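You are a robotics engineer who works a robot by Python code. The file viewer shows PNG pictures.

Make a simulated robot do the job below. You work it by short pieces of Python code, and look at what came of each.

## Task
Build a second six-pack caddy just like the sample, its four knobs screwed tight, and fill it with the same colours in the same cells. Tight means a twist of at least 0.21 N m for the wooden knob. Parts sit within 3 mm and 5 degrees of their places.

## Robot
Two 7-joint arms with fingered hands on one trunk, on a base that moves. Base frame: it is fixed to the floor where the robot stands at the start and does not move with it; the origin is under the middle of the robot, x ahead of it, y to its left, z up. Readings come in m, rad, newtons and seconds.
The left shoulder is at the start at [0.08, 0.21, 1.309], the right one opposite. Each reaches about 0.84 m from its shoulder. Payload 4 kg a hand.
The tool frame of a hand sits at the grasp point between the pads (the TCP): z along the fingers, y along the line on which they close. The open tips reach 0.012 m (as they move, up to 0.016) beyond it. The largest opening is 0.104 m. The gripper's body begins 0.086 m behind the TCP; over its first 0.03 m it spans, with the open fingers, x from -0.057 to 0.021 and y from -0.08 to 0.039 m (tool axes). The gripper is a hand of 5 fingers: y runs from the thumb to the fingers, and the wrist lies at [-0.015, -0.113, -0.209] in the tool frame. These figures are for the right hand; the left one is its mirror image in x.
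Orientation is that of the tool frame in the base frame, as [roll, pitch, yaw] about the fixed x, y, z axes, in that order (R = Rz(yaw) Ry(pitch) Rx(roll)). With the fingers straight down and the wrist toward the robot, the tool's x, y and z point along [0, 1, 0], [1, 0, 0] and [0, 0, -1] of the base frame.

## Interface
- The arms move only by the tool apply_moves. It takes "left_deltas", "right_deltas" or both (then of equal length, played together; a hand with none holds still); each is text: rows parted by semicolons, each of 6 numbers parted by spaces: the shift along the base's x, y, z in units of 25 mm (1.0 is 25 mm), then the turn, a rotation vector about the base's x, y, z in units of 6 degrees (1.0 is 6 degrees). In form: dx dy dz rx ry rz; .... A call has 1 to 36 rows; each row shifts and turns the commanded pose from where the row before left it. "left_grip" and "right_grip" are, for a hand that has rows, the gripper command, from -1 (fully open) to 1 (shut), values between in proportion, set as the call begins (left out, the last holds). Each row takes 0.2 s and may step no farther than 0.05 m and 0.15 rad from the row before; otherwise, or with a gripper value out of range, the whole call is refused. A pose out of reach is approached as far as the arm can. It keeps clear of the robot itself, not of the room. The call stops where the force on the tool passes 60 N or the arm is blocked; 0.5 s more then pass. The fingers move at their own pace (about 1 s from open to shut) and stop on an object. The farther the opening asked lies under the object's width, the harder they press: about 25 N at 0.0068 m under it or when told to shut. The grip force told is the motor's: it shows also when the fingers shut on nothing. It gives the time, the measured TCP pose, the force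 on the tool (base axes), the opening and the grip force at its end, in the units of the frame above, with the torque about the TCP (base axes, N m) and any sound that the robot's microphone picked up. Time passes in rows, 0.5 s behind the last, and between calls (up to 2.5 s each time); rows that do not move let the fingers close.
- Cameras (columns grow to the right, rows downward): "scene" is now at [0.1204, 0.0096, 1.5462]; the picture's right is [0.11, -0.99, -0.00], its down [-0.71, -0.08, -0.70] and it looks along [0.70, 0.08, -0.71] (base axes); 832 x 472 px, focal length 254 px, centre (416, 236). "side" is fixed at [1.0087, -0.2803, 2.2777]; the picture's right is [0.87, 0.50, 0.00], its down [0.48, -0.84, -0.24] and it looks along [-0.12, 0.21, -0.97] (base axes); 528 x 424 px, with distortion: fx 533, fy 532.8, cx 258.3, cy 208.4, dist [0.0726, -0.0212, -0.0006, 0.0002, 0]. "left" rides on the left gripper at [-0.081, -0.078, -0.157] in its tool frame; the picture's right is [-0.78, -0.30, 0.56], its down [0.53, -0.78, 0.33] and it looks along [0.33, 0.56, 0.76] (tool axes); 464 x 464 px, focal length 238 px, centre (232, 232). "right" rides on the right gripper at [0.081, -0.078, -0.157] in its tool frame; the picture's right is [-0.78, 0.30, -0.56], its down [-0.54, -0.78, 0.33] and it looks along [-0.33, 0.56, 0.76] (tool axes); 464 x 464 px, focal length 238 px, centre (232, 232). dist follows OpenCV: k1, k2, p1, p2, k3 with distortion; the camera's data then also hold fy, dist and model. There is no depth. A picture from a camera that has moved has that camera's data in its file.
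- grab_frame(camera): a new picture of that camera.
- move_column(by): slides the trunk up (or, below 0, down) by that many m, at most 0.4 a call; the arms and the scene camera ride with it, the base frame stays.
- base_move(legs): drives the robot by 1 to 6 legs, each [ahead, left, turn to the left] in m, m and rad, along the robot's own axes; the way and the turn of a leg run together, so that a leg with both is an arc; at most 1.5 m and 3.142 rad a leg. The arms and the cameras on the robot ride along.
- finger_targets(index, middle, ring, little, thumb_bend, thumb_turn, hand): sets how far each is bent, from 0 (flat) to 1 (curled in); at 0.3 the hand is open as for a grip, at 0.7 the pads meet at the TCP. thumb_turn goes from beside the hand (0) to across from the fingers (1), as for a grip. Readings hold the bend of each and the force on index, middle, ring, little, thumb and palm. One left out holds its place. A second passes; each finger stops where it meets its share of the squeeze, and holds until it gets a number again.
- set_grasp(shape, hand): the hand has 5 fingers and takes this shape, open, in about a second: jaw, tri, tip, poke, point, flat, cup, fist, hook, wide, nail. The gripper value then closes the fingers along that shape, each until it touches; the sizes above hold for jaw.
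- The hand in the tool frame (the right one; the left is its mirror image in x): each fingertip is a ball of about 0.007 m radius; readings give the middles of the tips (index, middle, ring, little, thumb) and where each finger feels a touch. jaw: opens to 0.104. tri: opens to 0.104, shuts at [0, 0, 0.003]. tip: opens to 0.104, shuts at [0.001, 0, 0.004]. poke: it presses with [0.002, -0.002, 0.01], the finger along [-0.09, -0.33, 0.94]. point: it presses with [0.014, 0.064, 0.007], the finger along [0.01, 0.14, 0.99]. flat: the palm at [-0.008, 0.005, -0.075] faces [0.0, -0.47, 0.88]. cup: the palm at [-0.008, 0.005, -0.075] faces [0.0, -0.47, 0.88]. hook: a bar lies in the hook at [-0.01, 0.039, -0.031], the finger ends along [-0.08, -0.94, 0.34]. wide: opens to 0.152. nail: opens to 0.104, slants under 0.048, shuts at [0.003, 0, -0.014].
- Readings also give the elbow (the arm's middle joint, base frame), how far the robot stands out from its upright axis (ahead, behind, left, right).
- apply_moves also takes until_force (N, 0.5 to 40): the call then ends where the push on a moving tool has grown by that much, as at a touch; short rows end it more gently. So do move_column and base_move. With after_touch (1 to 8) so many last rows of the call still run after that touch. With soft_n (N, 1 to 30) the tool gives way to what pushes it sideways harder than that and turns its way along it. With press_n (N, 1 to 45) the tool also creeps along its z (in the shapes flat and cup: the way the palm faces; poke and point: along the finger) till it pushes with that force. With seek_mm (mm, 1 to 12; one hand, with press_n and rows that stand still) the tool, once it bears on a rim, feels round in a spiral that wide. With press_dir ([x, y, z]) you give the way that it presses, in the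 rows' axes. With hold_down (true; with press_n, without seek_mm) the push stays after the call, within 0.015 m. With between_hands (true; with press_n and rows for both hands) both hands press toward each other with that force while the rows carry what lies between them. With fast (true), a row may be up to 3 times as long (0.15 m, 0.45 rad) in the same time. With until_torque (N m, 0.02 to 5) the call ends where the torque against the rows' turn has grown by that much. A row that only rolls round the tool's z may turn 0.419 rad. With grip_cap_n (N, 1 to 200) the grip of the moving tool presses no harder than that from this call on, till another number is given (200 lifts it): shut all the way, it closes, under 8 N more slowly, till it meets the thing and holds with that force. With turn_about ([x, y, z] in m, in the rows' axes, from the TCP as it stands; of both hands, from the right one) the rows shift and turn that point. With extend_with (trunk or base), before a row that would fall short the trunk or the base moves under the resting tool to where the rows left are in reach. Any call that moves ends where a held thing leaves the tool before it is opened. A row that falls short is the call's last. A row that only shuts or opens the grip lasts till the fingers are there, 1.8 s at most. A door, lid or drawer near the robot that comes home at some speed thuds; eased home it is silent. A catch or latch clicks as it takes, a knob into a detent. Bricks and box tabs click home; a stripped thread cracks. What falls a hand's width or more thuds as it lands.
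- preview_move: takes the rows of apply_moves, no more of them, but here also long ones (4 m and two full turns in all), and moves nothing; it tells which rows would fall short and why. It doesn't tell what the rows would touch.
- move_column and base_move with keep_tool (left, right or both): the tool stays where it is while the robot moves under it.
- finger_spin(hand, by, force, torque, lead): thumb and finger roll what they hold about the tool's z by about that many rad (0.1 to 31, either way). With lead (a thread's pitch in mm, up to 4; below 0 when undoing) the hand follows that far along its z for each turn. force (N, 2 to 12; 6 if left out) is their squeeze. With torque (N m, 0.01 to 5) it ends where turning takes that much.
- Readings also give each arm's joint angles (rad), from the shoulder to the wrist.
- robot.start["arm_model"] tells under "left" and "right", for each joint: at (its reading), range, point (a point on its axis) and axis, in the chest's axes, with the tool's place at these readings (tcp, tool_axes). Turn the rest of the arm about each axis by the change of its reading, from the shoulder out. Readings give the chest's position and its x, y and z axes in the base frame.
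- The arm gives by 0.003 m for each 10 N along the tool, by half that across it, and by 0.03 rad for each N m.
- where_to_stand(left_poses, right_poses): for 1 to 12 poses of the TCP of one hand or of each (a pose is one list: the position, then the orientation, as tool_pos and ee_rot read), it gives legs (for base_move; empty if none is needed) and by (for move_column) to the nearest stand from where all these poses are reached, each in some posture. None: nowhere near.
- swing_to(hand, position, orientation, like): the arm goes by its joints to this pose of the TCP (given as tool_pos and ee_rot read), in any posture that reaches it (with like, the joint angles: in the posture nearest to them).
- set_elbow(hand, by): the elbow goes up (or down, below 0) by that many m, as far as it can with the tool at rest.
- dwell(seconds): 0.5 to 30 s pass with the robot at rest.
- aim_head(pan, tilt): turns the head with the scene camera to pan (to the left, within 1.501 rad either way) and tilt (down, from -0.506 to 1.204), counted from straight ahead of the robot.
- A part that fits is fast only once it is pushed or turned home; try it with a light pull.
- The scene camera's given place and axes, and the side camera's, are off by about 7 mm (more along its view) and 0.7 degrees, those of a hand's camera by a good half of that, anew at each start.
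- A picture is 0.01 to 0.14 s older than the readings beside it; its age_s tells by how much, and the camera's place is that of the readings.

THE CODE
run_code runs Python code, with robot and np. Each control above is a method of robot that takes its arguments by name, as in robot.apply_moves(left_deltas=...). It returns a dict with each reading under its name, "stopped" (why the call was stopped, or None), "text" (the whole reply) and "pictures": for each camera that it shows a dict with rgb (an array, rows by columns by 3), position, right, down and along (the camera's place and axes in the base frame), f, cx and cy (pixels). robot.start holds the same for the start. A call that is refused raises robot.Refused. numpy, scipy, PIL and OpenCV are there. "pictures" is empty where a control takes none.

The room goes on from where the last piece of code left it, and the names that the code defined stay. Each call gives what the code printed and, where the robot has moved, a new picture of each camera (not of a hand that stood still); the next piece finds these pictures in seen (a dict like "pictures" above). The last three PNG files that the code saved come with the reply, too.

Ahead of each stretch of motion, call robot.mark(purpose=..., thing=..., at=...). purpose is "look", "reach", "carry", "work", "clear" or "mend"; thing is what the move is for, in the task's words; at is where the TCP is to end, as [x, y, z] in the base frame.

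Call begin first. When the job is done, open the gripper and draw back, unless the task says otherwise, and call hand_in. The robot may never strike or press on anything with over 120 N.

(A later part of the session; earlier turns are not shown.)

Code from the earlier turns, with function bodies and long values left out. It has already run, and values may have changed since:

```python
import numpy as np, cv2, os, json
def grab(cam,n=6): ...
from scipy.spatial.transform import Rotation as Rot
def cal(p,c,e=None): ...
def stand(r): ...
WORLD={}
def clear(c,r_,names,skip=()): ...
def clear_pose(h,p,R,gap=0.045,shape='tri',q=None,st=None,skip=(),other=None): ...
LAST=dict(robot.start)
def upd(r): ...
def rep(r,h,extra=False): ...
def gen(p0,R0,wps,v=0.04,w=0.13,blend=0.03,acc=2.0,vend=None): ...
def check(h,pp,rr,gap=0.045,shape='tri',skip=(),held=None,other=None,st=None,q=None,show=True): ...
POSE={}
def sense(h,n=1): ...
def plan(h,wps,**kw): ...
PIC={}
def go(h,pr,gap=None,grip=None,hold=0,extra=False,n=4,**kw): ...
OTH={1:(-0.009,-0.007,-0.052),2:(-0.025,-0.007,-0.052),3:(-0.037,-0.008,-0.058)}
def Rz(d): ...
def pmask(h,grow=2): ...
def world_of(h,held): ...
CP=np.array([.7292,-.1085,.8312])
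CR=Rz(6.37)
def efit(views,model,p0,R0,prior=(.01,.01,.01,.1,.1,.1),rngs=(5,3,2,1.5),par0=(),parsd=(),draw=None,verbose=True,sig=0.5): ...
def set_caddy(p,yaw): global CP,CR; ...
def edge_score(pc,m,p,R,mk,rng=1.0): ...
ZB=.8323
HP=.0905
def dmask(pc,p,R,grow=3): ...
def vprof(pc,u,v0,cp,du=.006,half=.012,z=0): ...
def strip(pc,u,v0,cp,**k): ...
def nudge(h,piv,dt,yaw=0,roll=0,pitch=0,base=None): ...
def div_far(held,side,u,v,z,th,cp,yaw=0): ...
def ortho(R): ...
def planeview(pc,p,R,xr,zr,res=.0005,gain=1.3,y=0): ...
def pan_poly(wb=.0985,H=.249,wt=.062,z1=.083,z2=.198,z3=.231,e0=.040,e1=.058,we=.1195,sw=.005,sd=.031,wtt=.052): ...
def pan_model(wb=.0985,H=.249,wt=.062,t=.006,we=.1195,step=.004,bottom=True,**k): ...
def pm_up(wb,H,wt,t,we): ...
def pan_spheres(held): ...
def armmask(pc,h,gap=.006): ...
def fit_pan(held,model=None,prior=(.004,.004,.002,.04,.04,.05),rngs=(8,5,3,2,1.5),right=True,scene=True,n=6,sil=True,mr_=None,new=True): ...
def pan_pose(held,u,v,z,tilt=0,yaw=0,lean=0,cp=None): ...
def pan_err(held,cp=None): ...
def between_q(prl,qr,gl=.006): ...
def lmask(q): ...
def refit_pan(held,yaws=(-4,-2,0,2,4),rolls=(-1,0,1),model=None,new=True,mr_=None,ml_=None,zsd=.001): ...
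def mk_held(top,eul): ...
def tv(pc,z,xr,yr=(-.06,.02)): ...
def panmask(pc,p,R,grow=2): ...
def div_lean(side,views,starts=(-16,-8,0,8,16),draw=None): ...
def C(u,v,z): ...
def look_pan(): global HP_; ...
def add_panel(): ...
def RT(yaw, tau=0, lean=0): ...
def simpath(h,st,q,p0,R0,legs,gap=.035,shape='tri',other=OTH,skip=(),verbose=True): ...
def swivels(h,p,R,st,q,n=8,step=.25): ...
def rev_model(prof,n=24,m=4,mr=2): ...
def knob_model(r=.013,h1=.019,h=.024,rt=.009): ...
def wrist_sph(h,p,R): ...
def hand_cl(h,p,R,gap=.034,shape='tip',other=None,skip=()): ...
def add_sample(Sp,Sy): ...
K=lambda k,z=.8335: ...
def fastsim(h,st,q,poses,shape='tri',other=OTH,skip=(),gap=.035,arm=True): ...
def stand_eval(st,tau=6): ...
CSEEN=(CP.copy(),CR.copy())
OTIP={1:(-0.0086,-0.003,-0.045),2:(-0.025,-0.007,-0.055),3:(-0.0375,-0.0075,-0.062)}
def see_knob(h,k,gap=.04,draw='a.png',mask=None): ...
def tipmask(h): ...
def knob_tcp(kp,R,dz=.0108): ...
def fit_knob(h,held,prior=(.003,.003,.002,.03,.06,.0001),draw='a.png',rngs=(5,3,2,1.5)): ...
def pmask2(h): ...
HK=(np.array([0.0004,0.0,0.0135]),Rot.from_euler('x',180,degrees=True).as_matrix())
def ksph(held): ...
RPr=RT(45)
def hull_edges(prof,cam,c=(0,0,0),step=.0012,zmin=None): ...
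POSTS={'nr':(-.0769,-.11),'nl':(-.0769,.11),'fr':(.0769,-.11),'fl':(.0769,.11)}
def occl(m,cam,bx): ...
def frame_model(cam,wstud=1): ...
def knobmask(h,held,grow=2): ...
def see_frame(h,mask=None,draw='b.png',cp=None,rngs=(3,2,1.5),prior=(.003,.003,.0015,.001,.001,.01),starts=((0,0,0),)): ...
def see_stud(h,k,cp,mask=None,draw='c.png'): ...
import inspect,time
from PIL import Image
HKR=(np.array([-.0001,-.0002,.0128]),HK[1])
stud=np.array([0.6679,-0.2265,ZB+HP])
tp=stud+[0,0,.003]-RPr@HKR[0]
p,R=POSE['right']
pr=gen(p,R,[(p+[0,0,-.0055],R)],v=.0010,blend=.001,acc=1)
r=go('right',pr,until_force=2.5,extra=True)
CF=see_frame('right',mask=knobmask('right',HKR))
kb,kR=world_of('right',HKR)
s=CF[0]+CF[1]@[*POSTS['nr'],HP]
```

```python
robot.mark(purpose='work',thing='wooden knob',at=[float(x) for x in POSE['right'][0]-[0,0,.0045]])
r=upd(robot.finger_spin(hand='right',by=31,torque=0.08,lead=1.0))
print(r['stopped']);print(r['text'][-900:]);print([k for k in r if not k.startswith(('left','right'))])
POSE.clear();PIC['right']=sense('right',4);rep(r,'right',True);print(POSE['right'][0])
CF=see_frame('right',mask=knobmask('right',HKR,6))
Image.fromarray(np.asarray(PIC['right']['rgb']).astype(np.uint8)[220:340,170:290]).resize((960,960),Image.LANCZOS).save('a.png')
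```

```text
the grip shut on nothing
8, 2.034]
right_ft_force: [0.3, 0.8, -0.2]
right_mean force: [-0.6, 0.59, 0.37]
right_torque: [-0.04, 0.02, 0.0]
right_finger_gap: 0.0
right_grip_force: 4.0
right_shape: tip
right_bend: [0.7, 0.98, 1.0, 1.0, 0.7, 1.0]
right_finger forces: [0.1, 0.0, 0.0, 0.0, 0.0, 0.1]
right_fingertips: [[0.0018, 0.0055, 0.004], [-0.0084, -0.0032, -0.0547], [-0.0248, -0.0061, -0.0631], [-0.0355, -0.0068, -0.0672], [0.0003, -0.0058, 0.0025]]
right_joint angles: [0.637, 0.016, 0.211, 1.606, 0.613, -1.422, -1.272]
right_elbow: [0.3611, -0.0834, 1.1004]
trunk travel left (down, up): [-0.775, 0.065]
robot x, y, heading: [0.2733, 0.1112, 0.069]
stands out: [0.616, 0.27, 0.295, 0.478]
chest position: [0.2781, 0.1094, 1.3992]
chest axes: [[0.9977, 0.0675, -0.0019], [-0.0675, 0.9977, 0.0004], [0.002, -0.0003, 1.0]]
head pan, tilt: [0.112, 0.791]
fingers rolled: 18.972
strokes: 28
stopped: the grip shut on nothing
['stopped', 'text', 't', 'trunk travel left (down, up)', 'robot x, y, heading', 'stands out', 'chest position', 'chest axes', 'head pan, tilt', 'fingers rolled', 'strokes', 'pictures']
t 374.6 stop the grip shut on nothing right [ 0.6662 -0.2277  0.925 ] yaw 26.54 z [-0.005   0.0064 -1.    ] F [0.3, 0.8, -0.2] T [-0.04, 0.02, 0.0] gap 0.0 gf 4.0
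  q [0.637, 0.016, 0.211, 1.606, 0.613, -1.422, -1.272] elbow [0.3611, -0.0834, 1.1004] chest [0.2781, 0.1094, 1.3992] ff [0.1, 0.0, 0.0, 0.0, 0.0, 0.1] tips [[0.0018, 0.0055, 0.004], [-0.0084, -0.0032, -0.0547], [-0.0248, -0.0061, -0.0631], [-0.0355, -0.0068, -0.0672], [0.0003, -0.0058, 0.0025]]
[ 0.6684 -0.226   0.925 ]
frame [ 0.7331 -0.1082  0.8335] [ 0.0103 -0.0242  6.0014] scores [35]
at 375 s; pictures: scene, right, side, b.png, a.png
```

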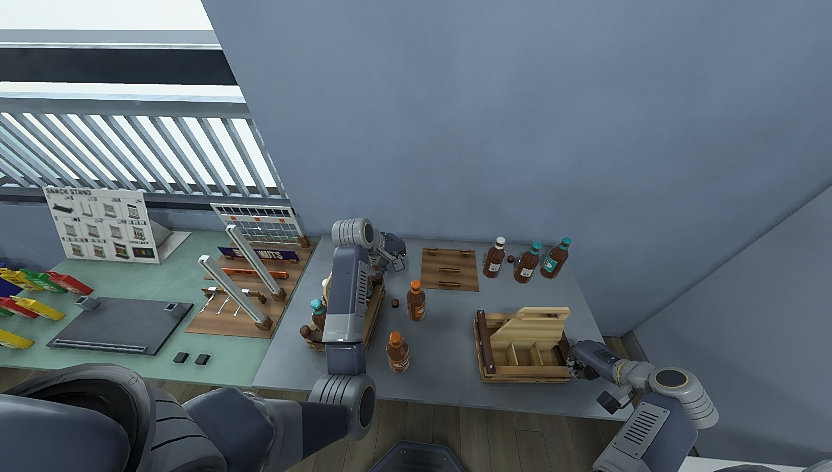

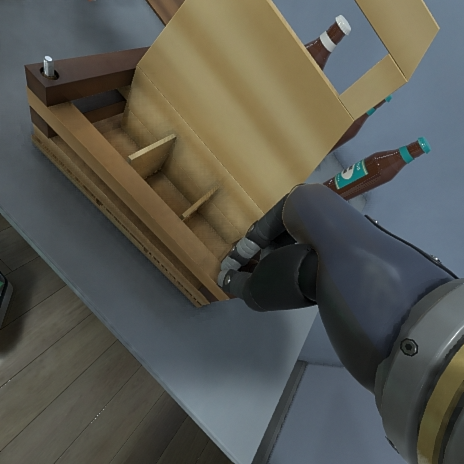

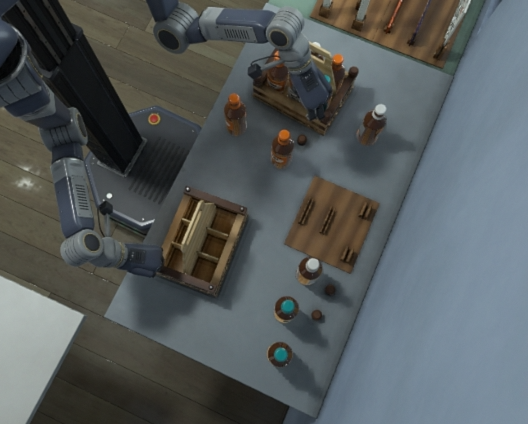

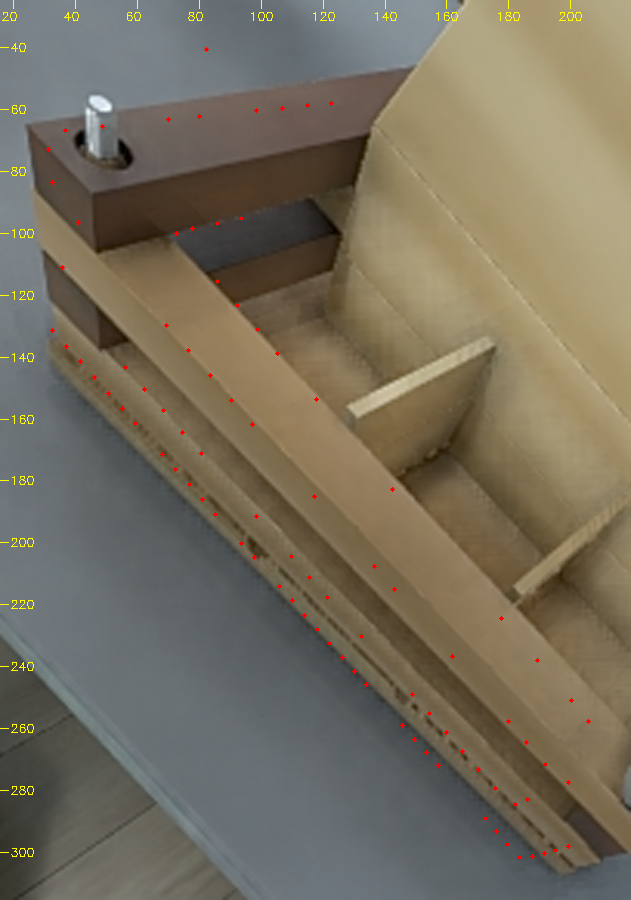

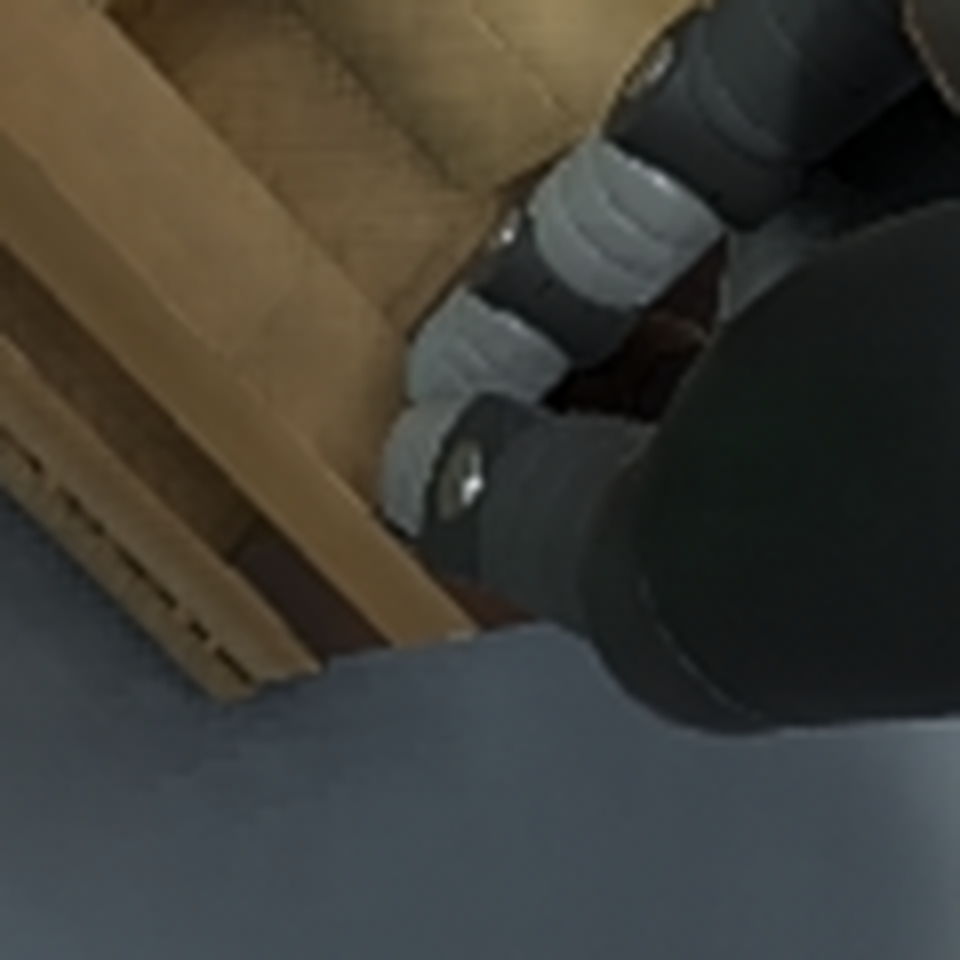

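```python
print(r['text'][:900])
s=grab('scene',6);sd=grab('side',6)
Image.fromarray(np.asarray(s['rgb']).astype(np.uint8)[300:410,530:660]).resize((1170,990),Image.LANCZOS).save('a.png')
Image.fromarray(np.asarray(sd['rgb']).astype(np.uint8)[175:305,120:260]).resize((1120,1040),Image.LANCZOS).save('b.png')
im=np.asarray(PIC['right']['rgb']).astype(float)[220:340,170:290]
Image.fromarray(np.clip(255*(im/255)**.55,0,255).astype(np.uint8)).resize((960,960),Image.LANCZOS).save('c.png')
```

```text
t: 374.6
left_tool_pos: [0.8224, 0.2852, 1.0513]
left_ee_rot: [-3.086, -0.124, 1.095]
left_ft_force: [0.3, 1.0, 0.2]
left_mean force: [0.07, 0.0, -0.1]
left_torque: [0.02, 0.01, 0.02]
left_finger_gap: 0.0314
left_grip_force: 0.0
left_shape: tri
left_bend: [0.58, 0.59, 0.95, 0.96, 0.58, 1.0]
left_finger forces: [0.0, 0.0, 0.0, 0.0, 0.0, 0.1]
left_fingertips: [[-0.0098, 0.0218, 0.0043], [0.0082, 0.0227, 0.0046], [0.0252, -0.0073, -0.0545], [0.0362, -0.0077, -0.0613], [0.0001, -0.0221, 0.003]]
left_joint angles: [-0.436, 0.513, 0.494, 1.531, 0.005, -1.431, -0.653]
left_elbow: [0.4611, 0.2702, 1.1316]
right_tool_pos: [0.6662, -0.2277, 0.925]
right_ee_rot: [-3.14, -0.008, 2.034]
right_ft_force: [0.3, 0.8, -0.2]
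right_mean force: [-0.6, 0.59, 0.37]
right_torque: [-0.04, 0.02, 0.0]
right_finger_gap: 0.0
right_grip_force: 4.0
right_shape: tip
right_bend: [0.7, 0.98, 1.0, 1.0, 0.7, 1.0]
right_fin
at 375 s; pictures: a.png, b.png, c.png
```

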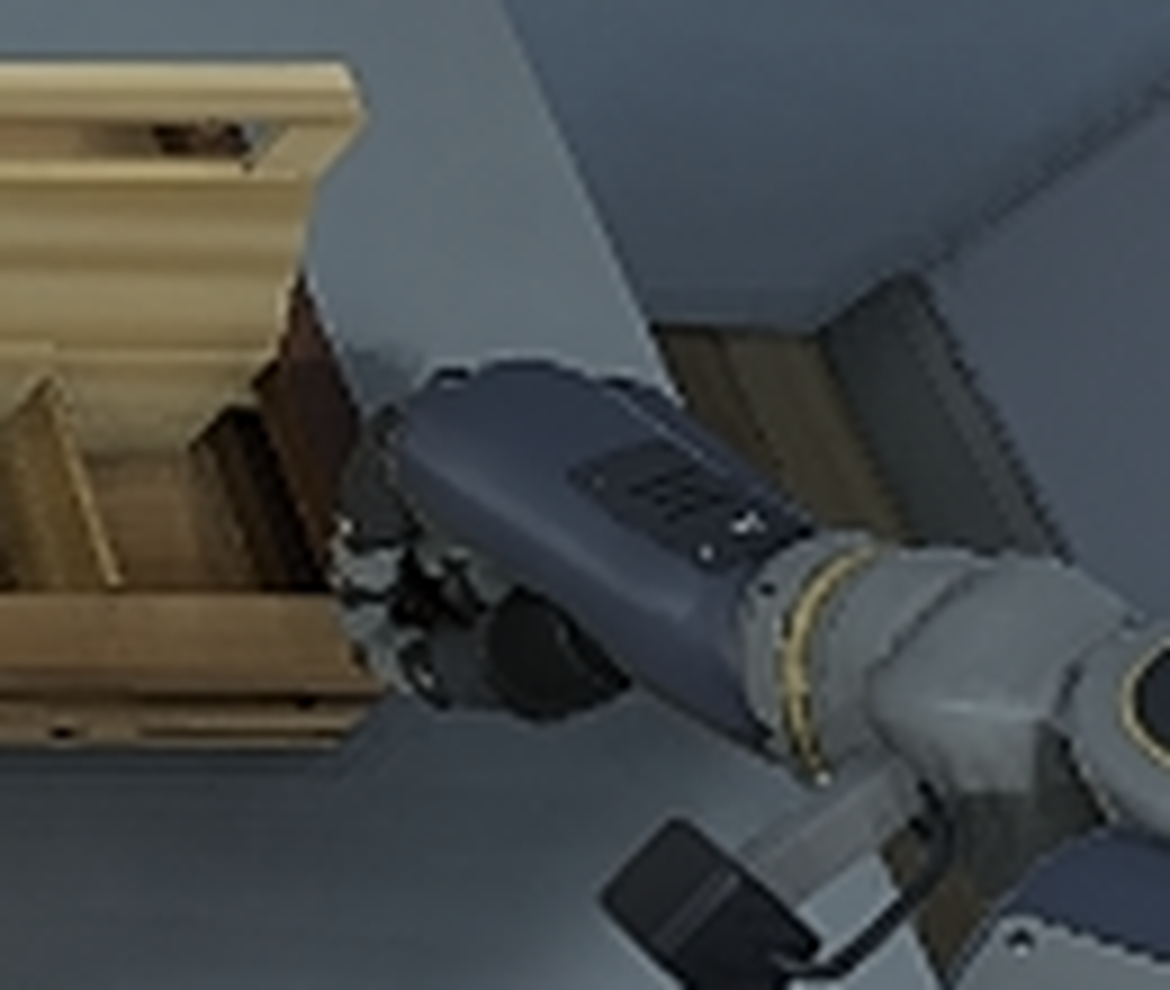

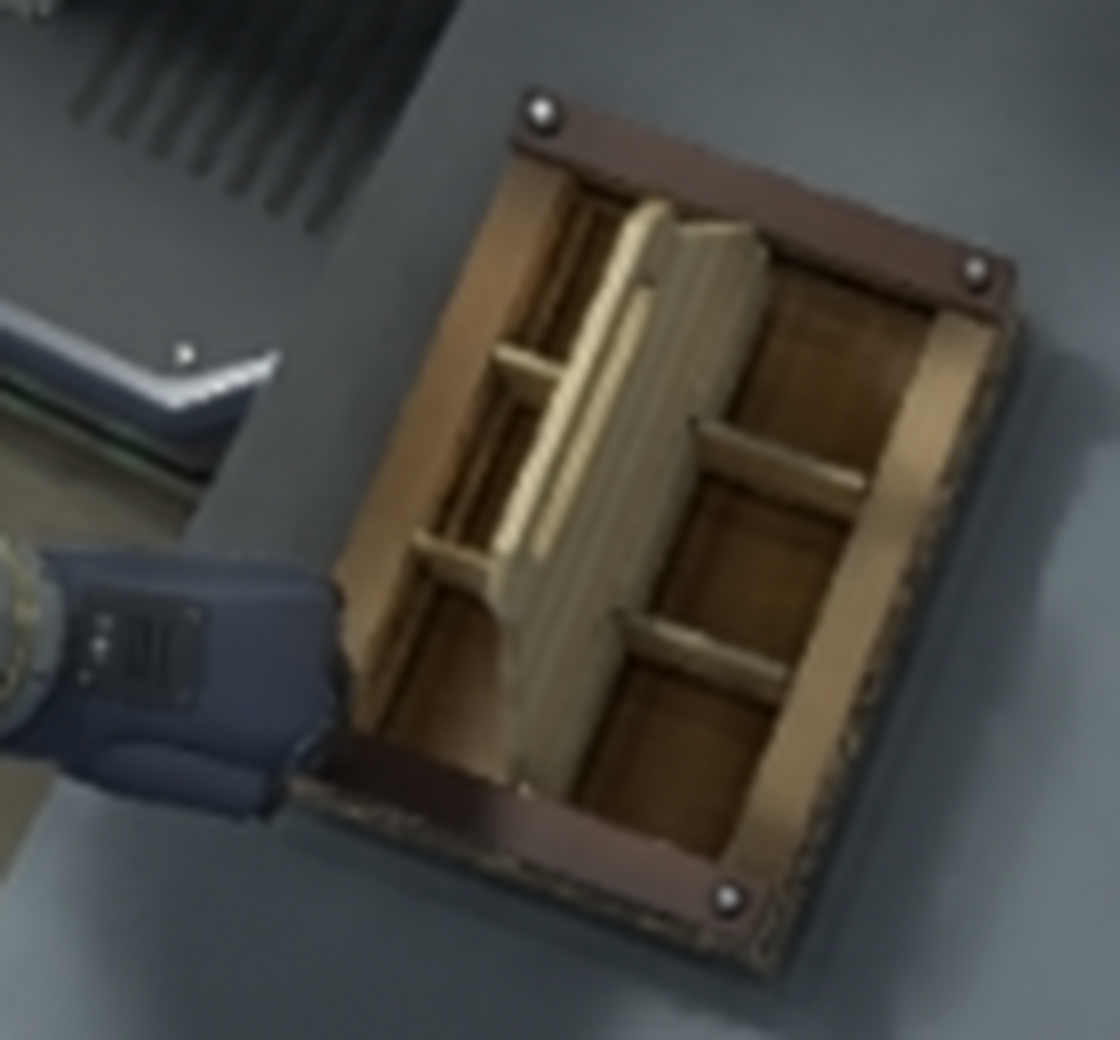

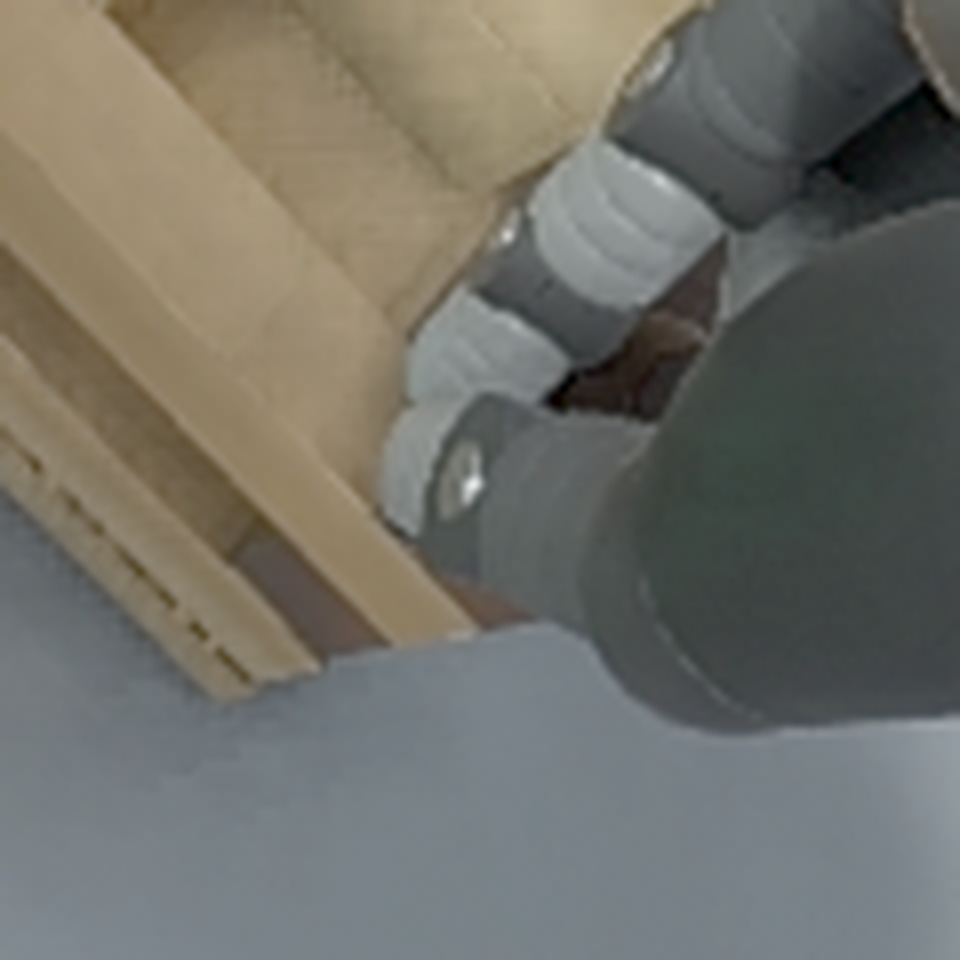

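```python
res=[]
import itertools
pc=cal(PIC['right'],'right');mk=pmask('right')|tipmask('right')
for dx,dy,yw in itertools.product((-.004,0,.004,.008),(-.020,-.014,-.008),(0,2,4)):
    p0=CP+[dx,dy,.001];R0=Rz(yw);m=frame_model(R0.T@(pc['position']-p0))
    p,R,_=efit([(pc,mk)],m,p0,R0,prior=(.006,.006,.0015,.001,.001,.03),rngs=(5,3,2,1.5),verbose=False);res.append((edge_score(pc,m,p,R,mk),p,R))
res.sort(key=lambda x:-x[0])
for s_,p,R in res[:6]: print(round(s_),p,Rot.from_matrix(R).as_euler('xyz',True))
CF=see_frame('right',cp=(res[0][1],res[0][2]))
s=CF[0]+CF[1]@[*POSTS['nr'],.078];tp,tR=POSE['right'];print('post top in tool',tR.T@(s-tp),s)
```

```text
56 [ 0.7361 -0.1186  0.8302] [ 0.0028 -0.0227  6.2433]
55 [ 0.7349 -0.1216  0.8332] [ 0.0025 -0.0356  6.4111]
53 [ 0.7298 -0.1275  0.8337] [0.0008 0.0051 4.5041]
52 [ 0.7296 -0.1274  0.8335] [-0.0005  0.0019  4.3629]
49 [ 0.7383 -0.1182  0.8324] [-0.0109 -0.0044  7.2209]
47 [ 0.7335 -0.1246  0.8334] [ 0.0049 -0.0126  5.4689]
frame [ 0.7383 -0.1174  0.8294] [ 0.0122 -0.0731  7.8777] scores [73]
post top in tool [-0.0138  0.0029  0.0176] [ 0.6771 -0.2369  0.9073]
at 375 s; pictures: b.png
```

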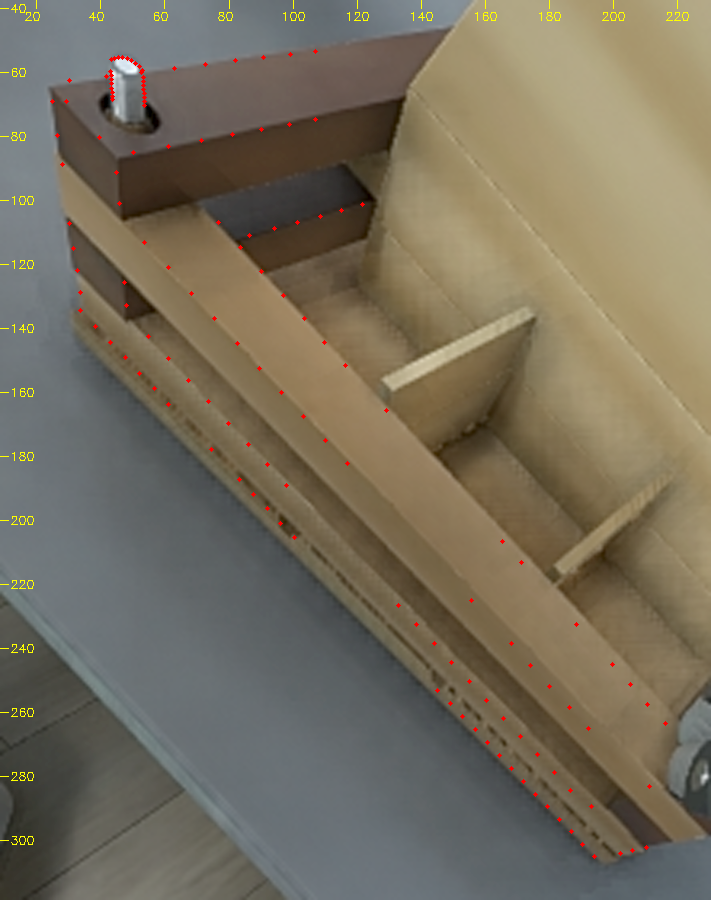

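```python
def find_frame(h,c0,yaw0,mask=None,dxs=(-.005,0,.005),dys=(-.005,0,.005),dyaw=(-2,0,2),draw='b.png',top=4):
    pc=cal(PIC[h],h);mk=pmask(h)|tipmask(h)
    if mask is not None: mk=mk|mask
    res=[]
    for dx,dy,yw in itertools.product(dxs,dys,dyaw):
        p0=np.array([c0[0]+dx,c0[1]+dy,ZB+.001]);R0=Rz(yaw0+yw);m=frame_model(R0.T@(pc['position']-p0))
        p,R,_=efit([(pc,mk)],m,p0,R0,prior=(.006,.006,.001,.001,.001,.03),rngs=(5,3,2,1.5),verbose=False);res.append((edge_score(pc,m,p,R,mk),p,R))
    res.sort(key=lambda x:-x[0])
    for s_,p,R in res[:top]: print('   ',round(s_),p,Rot.from_matrix(R).as_euler('xyz',True))
    return see_frame(h,mask=mask,cp=(res[0][1],res[0][2]),draw=draw)
CF=find_frame('right',(.738,-.119),10)
s=CF[0]+CF[1]@[*POSTS['nr'],.078];tp,tR=POSE['right'];print('post top in tool',tR.T@(s-tp),s)
```

```text
135 [ 0.739  -0.118   0.8318] [-0.0035 -0.0131  9.2943]
    134 [ 0.7388 -0.1187  0.8325] [ 0.0226 -0.0337  9.4369]
    127 [ 0.7393 -0.1174  0.8312] [-0.0025 -0.0269  9.2782]
    123 [ 0.74   -0.116   0.8297] [-0.0011 -0.0305  9.218 ]
frame [ 0.7402 -0.1156  0.8292] [ 0.0212 -0.0532  9.2031] scores [123]
post top in tool [-0.0155  0.0073  0.0177] [ 0.6818 -0.2365  0.9071]
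at 375 s; pictures: b.png
```

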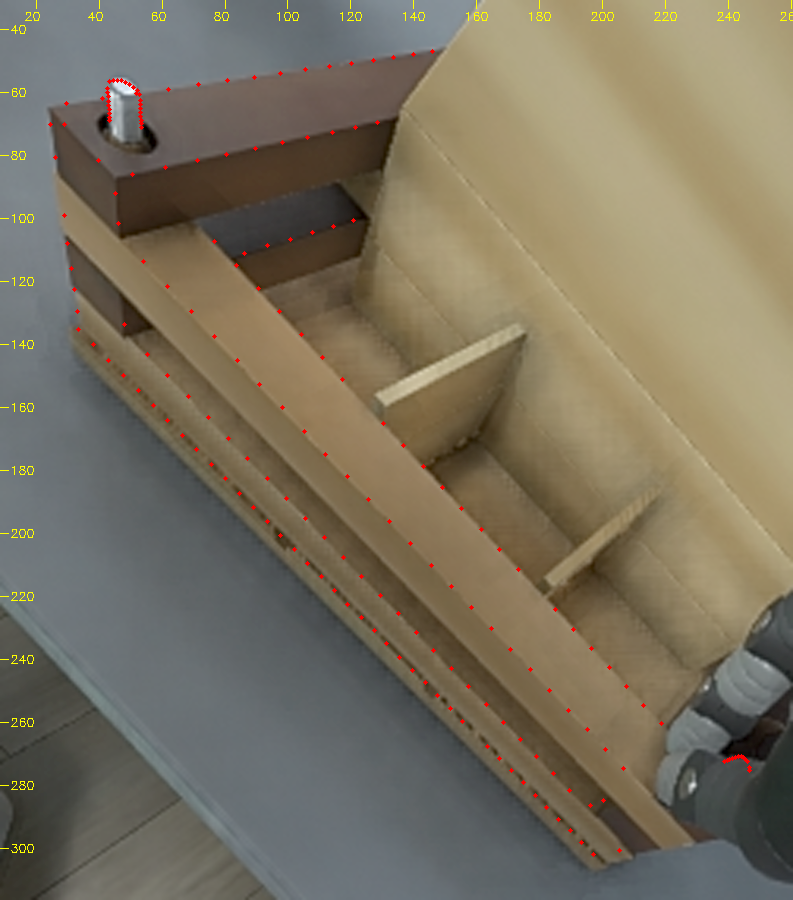

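```python
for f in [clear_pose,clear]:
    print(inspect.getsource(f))
print(OTH,OTIP)
print({k:WORLD[k] for k in ['sl6','sl7','d1']})
def move_caddy(p,yaw):
    global CP,CR,CSEEN
    P0,R0=CPM
    P1=np.array([p[0],p[1],ZB]);R1=Rz(yaw);dR=R1@R0.T;dy=np.arctan2(dR[1,0],dR[0,0])
    for k in ['sl%d'%i for i in range(8)]+['d1','d2']:
        t,c,y,hs=WORLD[k];WORLD[k]=(t,P1+dR@(np.array(c)-P0),y+dy,hs)
    CPM[0]=P1;CPM[1]=R1
    set_caddy(p,yaw);add_panel()
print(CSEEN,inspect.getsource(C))
```

```text
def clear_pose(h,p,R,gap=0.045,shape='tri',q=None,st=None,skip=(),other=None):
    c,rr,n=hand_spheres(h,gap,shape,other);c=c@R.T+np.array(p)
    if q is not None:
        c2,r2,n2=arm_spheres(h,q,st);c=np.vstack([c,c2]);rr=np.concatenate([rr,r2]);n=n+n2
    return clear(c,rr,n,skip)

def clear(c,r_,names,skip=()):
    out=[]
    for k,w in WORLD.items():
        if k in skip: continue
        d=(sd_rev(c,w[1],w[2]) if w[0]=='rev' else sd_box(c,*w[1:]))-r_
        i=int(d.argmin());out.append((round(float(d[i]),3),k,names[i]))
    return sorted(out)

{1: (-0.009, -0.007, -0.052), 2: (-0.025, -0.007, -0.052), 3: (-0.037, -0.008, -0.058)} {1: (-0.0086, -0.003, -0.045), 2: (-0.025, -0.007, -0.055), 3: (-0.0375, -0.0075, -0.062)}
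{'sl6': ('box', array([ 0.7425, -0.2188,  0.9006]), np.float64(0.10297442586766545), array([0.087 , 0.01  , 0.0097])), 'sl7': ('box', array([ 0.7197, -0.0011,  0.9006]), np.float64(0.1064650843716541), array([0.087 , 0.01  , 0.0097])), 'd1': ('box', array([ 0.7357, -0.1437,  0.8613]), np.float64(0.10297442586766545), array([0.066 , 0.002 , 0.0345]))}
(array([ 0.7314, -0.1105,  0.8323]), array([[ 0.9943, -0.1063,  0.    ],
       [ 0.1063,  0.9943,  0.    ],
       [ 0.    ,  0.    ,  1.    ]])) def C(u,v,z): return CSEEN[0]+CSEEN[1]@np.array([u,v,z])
at 375 s; pictures: none, as the robot has not moved
```

```python
CPM=[np.array([.7311,-.1100,ZB]),Rz(6.0)]
move_caddy((.7390,-.1181),9.3);CSEEN=(CP.copy(),CR.copy())
def post(k,z=.078): return CP+CR@[*POSTS[k],z]
st=stand(LAST);print(st)
sk=('Pnr','Pnl','Pfr','Pfl','sl6','sl7')
for h,k,ys in (('right','nr',range(-60,200,10)),('left','nl',range(60,-200,-10)),('right','fr',range(30,230,10)),('left','fl',range(-10,-220,-10))):
    print(h,k,post(k))
    for y in ys:
        p=post(k,.078+.016);R=RT(y)
        c=hand_cl(h,p,R,.036,'tri',OTH,sk)
        s_=''
        if k[0]=='n':
            q=np.array(LAST[h+'_joint angles']);s_=fastsim(h,st,q,[(p,RT(45 if h=='right' else -45)),(p,R)],skip=sk)
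        print('  ',y,c[0],s_)
```

```text
[0.2781, 0.1094, 0.0675526642227346, 1.3992]
right nr [ 0.6809 -0.2391  0.9103]
   -60 (0.005, 'pan5', 'cam') (0.0, 0.5, (0.087, 'pan5', 'wrist'), array([ 0.49, -0.11, -0.18,  1.71, -0.51, -1.18,  0.9 ]))
   -50 (0.024, 'pan5', 'cam') (0.0, 0.5, (0.102, 'pan5', 'wrist'), array([ 0.5 , -0.14, -0.13,  1.74, -0.4 , -1.07,  0.66]))
   -40 (0.026, 'sl4', 'th') (0.0, 0.5, (0.115, 'pan5', 'wrist'), array([ 0.51, -0.17, -0.06,  1.76, -0.24, -0.99,  0.38]))
   -30 (0.027, 'sl4', 'f0') (0.0, 0.5, (0.127, 'pan5', 'wrist'), array([ 0.51, -0.17,  0.01,  1.77, -0.05, -0.95,  0.09]))
   -20 (0.027, 'sl4', 'f1') (0.0, 0.5, (0.135, 'pan5', 'wrist'), array([ 0.51, -0.16,  0.08,  1.76,  0.14, -0.97, -0.21]))
   -10 (0.027, 'sl4', 'f1') (0.0, 0.5, (0.142, 'pan5', 'wrist'), array([ 0.52, -0.13,  0.14,  1.73,  0.31, -1.02, -0.5 ]))
   0 (0.023, 'pan1', 'f0') (0.0, 0.5, (0.147, 'pan5', 'wrist'), array([ 0.54, -0.08,  0.19,  1.7 ,  0.44, -1.12, -0.75]))
   10 (0.022, 'pan1', 'f0') (0.0, 0.48, (0.151, 'pan5', 'wrist'), array([ 0.57, -0.03,  0.21,  1.65,  0.52, -1.23, -0.97]))
   20 (0.022, 'pan1', 'f1') (0.0, 0.47, (0.154, 'pan5', 'wrist'), array([ 0.6 ,  0.03,  0.23,  1.59,  0.58, -1.35, -1.16]))
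   30 (0.019, 'pan1', 'f1') (0.0, 0.46, (0.155, 'pan5', 'wrist'), array([ 0.62,  0.1 ,  0.24,  1.53,  0.6 , -1.46, -1.33]))
   40 (0.019, 'pan1', 'f1') (0.0, 0.41, (0.155, 'pan5', 'wrist'), array([ 0.65,  0.17,  0.23,  1.46,  0.6 , -1.57, -1.49]))
   50 (0.021, 'pan2', 'f1') (0.0, 0.34, (0.154, 'pan5', 'wrist'), array([ 0.67,  0.23,  0.21,  1.38,  0.59, -1.67, -1.63]))
   60 (0.025, 'sl4', 'f0') (0.0, 0.25, (0.151, 'pan5', 'wrist'), array([ 0.68,  0.3 ,  0.19,  1.31,  0.58, -1.75, -1.77]))
   70 (0.022, 'pan2', 'f3') (0.0, 0.18, (0.146, 'pan5', 'wrist'), array([ 0.69,  0.36,  0.15,  1.23,  0.55, -1.83, -1.9 ]))
   80 (0.019, 'pan3', 'f3') (0.0, 0.12, (0.141, 'pan5', 'fore'), array([ 0.7 ,  0.41,  0.11,  1.16,  0.52, -1.89, -2.03]))
   90 (0.017, 'pan3', 'f3') (0.0, 0.07, (0.13, 'pan5', 'fore'), array([ 0.7 ,  0.46,  0.06,  1.08,  0.5 , -1.94, -2.16]))
   100 (0.018, 'pan3', 'palm') (0.0, 0.02, (0.119, 'pan5', 'fore'), array([ 0.7 ,  0.51,  0.  ,  1.02,  0.47, -1.98, -2.29]))
   110 (0.02, 'pan3', 'palm') (0.015, 0.02, (0.109, 'pan5', 'fore'), array([ 0.71,  0.55, -0.09,  0.96,  0.46, -1.99, -2.41]))
   120 (0.024, 'pan4', 'palm') (0.027, 0.02, (0.098, 'pan5', 'fore'), array([ 0.72,  0.58, -0.2 ,  0.92,  0.47, -1.99, -2.52]))
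   130 (0.025, 'pan4', 'palm') (0.035, 0.02, (0.088, 'pan5', 'fore'), array([ 0.74,  0.62, -0.33,  0.88,  0.49, -1.99, -2.62]))
   140 (0.023, 'pan4', 'palm') (0.04, 0.02, (0.078, 'pan5', 'fore'), array([ 0.76,  0.65, -0.48,  0.86,  0.53, -1.99, -2.73]))
   150 (0.021, 'pan4', 'palm') (0.04, 0.02, (0.066, 'pan5', 'fore'), array([ 0.78,  0.68, -0.64,  0.86,  0.58, -1.99, -2.82]))
   160 (0.016, 'pan4', 'palm') (0.04, 0.02, (0.055, 'pan5', 'fore'), array([ 0.81,  0.71, -0.81,  0.87,  0.63, -1.99, -2.91]))
   170 (0.015, 'pan4', 'palm') (0.042, 0.02, (0.042, 'pan5', 'wrist'), array([ 0.84,  0.75, -1.01,  0.9 ,  0.71, -1.99, -2.98]))
   180 (0.007, 'pan5', 'j7') (0.042, 0.02, (0.03, 'pan5', 'wrist'), array([ 0.89,  0.82, -1.28,  0.94,  0.87, -1.98, -2.98]))
   190 (-0.005, 'pan5', 'j7') (0.042, 0.02, (0.022, 'pan5', 'wrist'), array([ 0.91,  0.93, -1.56,  0.99,  1.05, -1.89, -2.98]))
left nl [ 0.6453 -0.022   0.9103]
   60 (0.026, 'sl4', 'f0') (0.0, 0.34, (0.114, 'pan5', 'wrist'), array([-1.27,  0.8 ,  0.4 ,  0.59, -0.86, -1.67,  2.06]))
   50 (0.027, 'sl4', 'f0') (0.0, 0.38, (0.126, 'pan5', 'wrist'), array([-1.31,  0.71,  0.36,  0.73, -0.85, -1.63,  1.9 ]))
   40 (0.027, 'sl4', 'f1') (0.0, 0.44, (0.135, 'pan5', 'wrist'), array([-1.32,  0.63,  0.33,  0.86, -0.83, -1.57,  1.74]))
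   30 (0.027, 'sl4', 'f1') (0.0, 0.51, (0.143, 'pan5', 'wrist'), array([-1.33,  0.55,  0.3 ,  0.98, -0.8 , -1.5 ,  1.58]))
   20 (0.024, 'pan1', 'f0') (0.0, 0.54, (0.149, 'pan5', 'wrist'), array([-1.33,  0.48,  0.28,  1.08, -0.76, -1.42,  1.42]))
   10 (0.022, 'pan1', 'f0') (0.0, 0.55, (0.154, 'pan5', 'wrist'), array([-1.31,  0.41,  0.26,  1.17, -0.71, -1.34,  1.26]))
   0 (0.022, 'pan1', 'f1') (0.0, 0.58, (0.158, 'pan5', 'wrist'), array([-1.29,  0.35,  0.25,  1.24, -0.64, -1.25,  1.08]))
   -10 (0.019, 'pan1', 'f1') (0.0, 0.61, (0.159, 'O1', 'fore'), array([-1.26,  0.3 ,  0.24,  1.3 , -0.55, -1.15,  0.88]))
   -20 (0.018, 'pan2', 'f1') (0.0, 0.65, (0.158, 'O1', 'fore'), array([-1.22,  0.26,  0.24,  1.35, -0.44, -1.07,  0.66]))
   -30 (0.021, 'pan2', 'f1') (0.0, 0.7, (0.157, 'O1', 'fore'), array([-1.17,  0.24,  0.23,  1.38, -0.3 , -1.01,  0.41]))
   -40 (0.025, 'pan2', 'f1') (0.0, 0.76, (0.151, 'O1', 'fore'), array([-1.11,  0.23,  0.23,  1.39, -0.14, -0.97,  0.14]))
   -50 (0.022, 'pan2', 'f3') (0.0, 0.8, (0.143, 'O1', 'fore'), array([-1.05,  0.24,  0.23,  1.38,  0.03, -0.97, -0.14]))
   -60 (0.02, 'pan2', 'f3') (0.0, 0.83, (0.132, 'O1', 'fore'), array([-0.99,  0.26,  0.23,  1.36,  0.19, -1.01, -0.41]))
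   -70 (0.017, 'pan3', 'f3') (0.0, 0.84, (0.123, 'O1', 'fore'), array([-0.94,  0.29,  0.23,  1.31,  0.32, -1.07, -0.67]))
   -80 (0.018, 'pan3', 'palm') (0.0, 0.84, (0.116, 'O1', 'fore'), array([-0.88,  0.34,  0.22,  1.26,  0.42, -1.15, -0.89]))
   -90 (0.02, 'pan3', 'palm') (0.0, 0.77, (0.112, 'O1', 'fore'), array([-0.84,  0.39,  0.21,  1.18,  0.49, -1.24, -1.09]))
   -100 (0.024, 'pan4', 'palm') (0.0, 0.68, (0.111, 'O1', 'fore'), array([-0.8 ,  0.46,  0.19,  1.1 ,  0.53, -1.33, -1.27]))
   -110 (0.025, 'sl4', 'f1') (0.0, 0.6, (0.101, 'pan5', 'wrist'), array([-0.76,  0.53,  0.17,  1.  ,  0.56, -1.41, -1.44]))
   -120 (0.023, 'pan4', 'palm') (0.0, 0.53, (0.088, 'pan5', 'wrist'), array([-0.73,  0.6 ,  0.14,  0.89,  0.57, -1.48, -1.59]))
   -130 (0.021, 'pan4', 'palm') (0.0, 0.47, (0.075, 'pan5', 'wrist'), array([-0.72,  0.68,  0.1 ,  0.76,  0.58, -1.54, -1.74]))
   -140 (0.016, 'pan4', 'palm') (0.0, 0.42, (0.061, 'pan5', 'wrist'), array([-0.71,  0.76,  0.06,  0.63,  0.58, -1.59, -1.89]))
   -150 (0.015, 'pan4', 'palm') (0.0, 0.27, (0.048, 'pan5', 'wrist'), array([-0.71,  0.86,  0.02,  0.47,  0.57, -1.61, -2.05]))
   -160 (0.009, 'pan5', 'j7') (0.0, 0.08, (0.036, 'pan5', 'wrist'), array([-0.72,  0.97, -0.02,  0.28,  0.56, -1.62, -2.21]))
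   -170 (-0.004, 'pan5', 'j7') (0.049, -0.15, (0.037, 'pan5', 'wrist'), array([-0.75,  1.12, -0.06,  0.05,  0.54, -1.57, -2.4 ]))
   -180 (-0.015, 'pan5', 'j7') (0.18, -0.15, (0.037, 'pan5', 'wrist'), array([-0.79,  1.23, -0.1 ,  0.05,  0.51, -1.55, -2.56]))
   -190 (-0.022, 'pan5', 'j7') (0.254, -0.15, (0.029, 'pan5', 'wrist'), array([-0.84,  1.3 , -0.13,  0.05,  0.47, -1.56, -2.7 ]))
right fr [ 0.8327 -0.2142  0.9103]
   30 (0.01, 'pan5', 'cam') 
   40 (0.02, 'pan5', 'cam') 
   50 (0.025, 'sl5', 'f0') 
   60 (0.025, 'sl5', 'f0') 
   70 (0.025, 'sl5', 'f0') 
   80 (0.025, 'sl5', 'f0') 
   90 (0.025, 'sl5', 'f0') 
   100 (0.025, 'sl5', 'f0') 
   110 (0.025, 'sl5', 'f1') 
   120 (0.025, 'sl5', 'f1') 
   130 (0.025, 'sl5', 'f1') 
   140 (0.025, 'sl5', 'f1') 
   150 (0.024, 'pan2', 'f0') 
   160 (0.022, 'pan1', 'f0') 
   170 (0.022, 'pan1', 'f0') 
   180 (0.019, 'pan2', 'f1') 
   190 (0.018, 'pan1', 'f1') 
   200 (0.021, 'pan1', 'f1') 
   210 (0.021, 'pan3', 'f3') 
   220 (0.018, 'pan3', 'f3') 
left fl [0.7971 0.0029 0.9103]
   -10 (0.008, 'pan5', 'cam') 
   -20 (0.018, 'pan5', 'cam') 
   -30 (0.025, 'sl5', 'f0') 
   -40 (0.025, 'sl5', 'f0') 
   -50 (0.025, 'sl5', 'f0') 
   -60 (0.025, 'sl5', 'f0') 
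   -70 (0.025, 'sl5', 'f0') 
   -80 (0.025, 'sl5', 'f0') 
   -90 (0.025, 'sl5', 'f1') 
   -100 (0.025, 'sl5', 'f1') 
   -110 (0.025, 'sl5', 'f1') 
   -120 (0.025, 'sl5', 'f1') 
   -130 (0.024, 'pan2', 'f0') 
   -140 (0.022, 'pan2', 'f0') 
   -150 (0.022, 'pan1', 'f0') 
   -160 (0.019, 'pan2', 'f1') 
   -170 (0.018, 'pan1', 'f1') 
   -180 (0.02, 'pan1', 'f1') 
   -190 (0.021, 'pan3', 'f3') 
   -200 (0.018, 'pan3', 'f3') 
   -210 (0.017, 'pan3', 'f3')
at 375 s; pictures: none, as the robot has not moved
```

```python
p,R=POSE['right'];pn=post('nr')
top=np.array([pn[0],pn[1],0.972])
wps=[(p+R@[.003,-.001,-.012],R,.012),(p+R@[.002,0,-.034],RT(40),.02),(top,RT(78))]
pr=plan('right',wps,v=.03,w=.14,blend=.008)
WORLD['Knr']=('rev',[pn[0],pn[1],pn[2]],np.array([[.013,0],[.013,.023],[.0085,.028],[0,.028]]))
check('right',*pr,gap=0.0,shape='tip',other=OTIP,skip=sk)
print(hand_cl('right',top,RT(78),.104,'tri',OTH,sk)[:3])
print([hand_cl('right',pr[0][i],pr[1][i].as_matrix(),0.0,'tip',OTIP,sk)[0] for i in range(len(pr[0]))])
```

```text
rows 10 ikerr 0.005 marg 0.02 q_end [ 0.71  0.42  0.09  1.3   0.57 -1.99 -1.91] [(0.002, 'Knr', 'th', 1), (0.026, 'pan4', 'f3', 10), (0.027, 'sl4', 'f0', 1), (0.031, 'pan5', 'f3', 10)]
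[(0.026, 'pan4', 'f3'), (0.031, 'pan5', 'f3'), (0.033, 'pan3', 'f1')]
[(0.001, 'Knr', 'th'), (0.002, 'Knr', 'th'), (0.004, 'Knr', 'th'), (0.009, 'Knr', 'th'), (0.015, 'Knr', 'th'), (0.015, 'Knr', 'th'), (0.016, 'Knr', 'th'), (0.018, 'Knr', 'th'), (0.02, 'Knr', 'f0'), (0.022, 'Knr', 'f0'), (0.023, 'Knr', 'f0')]
at 375 s; pictures: none, as the robot has not moved
```

```python
top=np.array([pn[0],pn[1],0.966])
wps=[(p+R@[.003,-.001,-.012],R,.012),(p+R@[.002,0,-.032],RT(38),.02),(top,RT(62))]
pr=plan('right',wps,v=.03,w=.14,blend=.008)
check('right',*pr,gap=0.0,shape='tip',other=OTIP,skip=sk)
print(hand_cl('right',top,RT(62),.104,'tri',OTH,sk)[:3])
robot.mark(purpose='mend',thing='wooden knob',at=[float(x) for x in top])
r=go('right',pr,until_force=None) if False else go('right',pr)
r=upd(robot.set_grasp(shape='tri',hand='right'));POSE.clear();PIC['right']=sense('right',6);rep(r,'right',True)
CF=find_frame('right',CP,9.3,dxs=(0,),dys=(-.002,.002),dyaw=(-.5,.5))
Image.fromarray(np.asarray(PIC['right']['rgb']).astype(np.uint8)[220:340,160:280]).resize((960,960),Image.LANCZOS).save('a.png')
```

```text
rows 8 ikerr 0.000 marg 0.13 q_end [ 0.69  0.33  0.17  1.4   0.59 -1.87 -1.72] [(0.002, 'Knr', 'th', 1), (0.027, 'sl4', 'f0', 1), (0.035, 'pan4', 'f3', 8), (0.039, 'pan2', 'f1', 1)]
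[(0.018, 'pan3', 'f1'), (0.018, 'pan4', 'f1'), (0.021, 'pan2', 'f1')]
t 376.6 stop None right [ 0.6816 -0.2416  0.9637] yaw 62.29 z [ 0.0013  0.0068 -1.    ] F [0.3, 0.3, -0.3] T [0.01, 0.02, -0.02] gap 0.0 gf 8.0
  cam-pose [ 0.6799 -0.2405  0.9654] yaw 62.23 err mm [-1.  -1.4 -0.6] rot [ 0.0045 -0.0025  0.004 ]
t 377.5 stop None right [ 0.6816 -0.2414  0.9637] yaw 62.18 z [ 0.0017  0.0054 -1.    ] F [0.3, -0.3, -0.5] T [-0.02, -0.03, 0.0] gap 0.0965 gf 0.1
  q [0.698, 0.328, 0.175, 1.4, 0.595, -1.881, -1.735] elbow [0.4353, -0.1365, 1.1089] chest [0.2785, 0.109, 1.3992] ff [0.1, 0.0, 0.1, 0.1, 0.0, 0.0] tips [[0.0067, 0.0527, 0.0052], [-0.0093, 0.0491, 0.0057], [-0.0246, -0.0055, -0.059], [-0.0372, -0.0073, -0.0656], [-0.0001, -0.0571, 0.002]]
    147 [ 0.7366 -0.1196  0.8334] [ 0.0091 -0.0348  9.5678]
    146 [ 0.7366 -0.1197  0.8335] [ 0.0111 -0.0359  9.5614]
    146 [ 0.7366 -0.1196  0.8335] [ 0.0115 -0.0335  9.57  ]
    146 [ 0.7366 -0.1196  0.8334] [ 0.0117 -0.0318  9.5727]
frame [ 0.7366 -0.1197  0.8335] [ 0.0269 -0.0895  9.5648] scores [145]
at 378 s; pictures: scene, right, side, b.png, a.png
```

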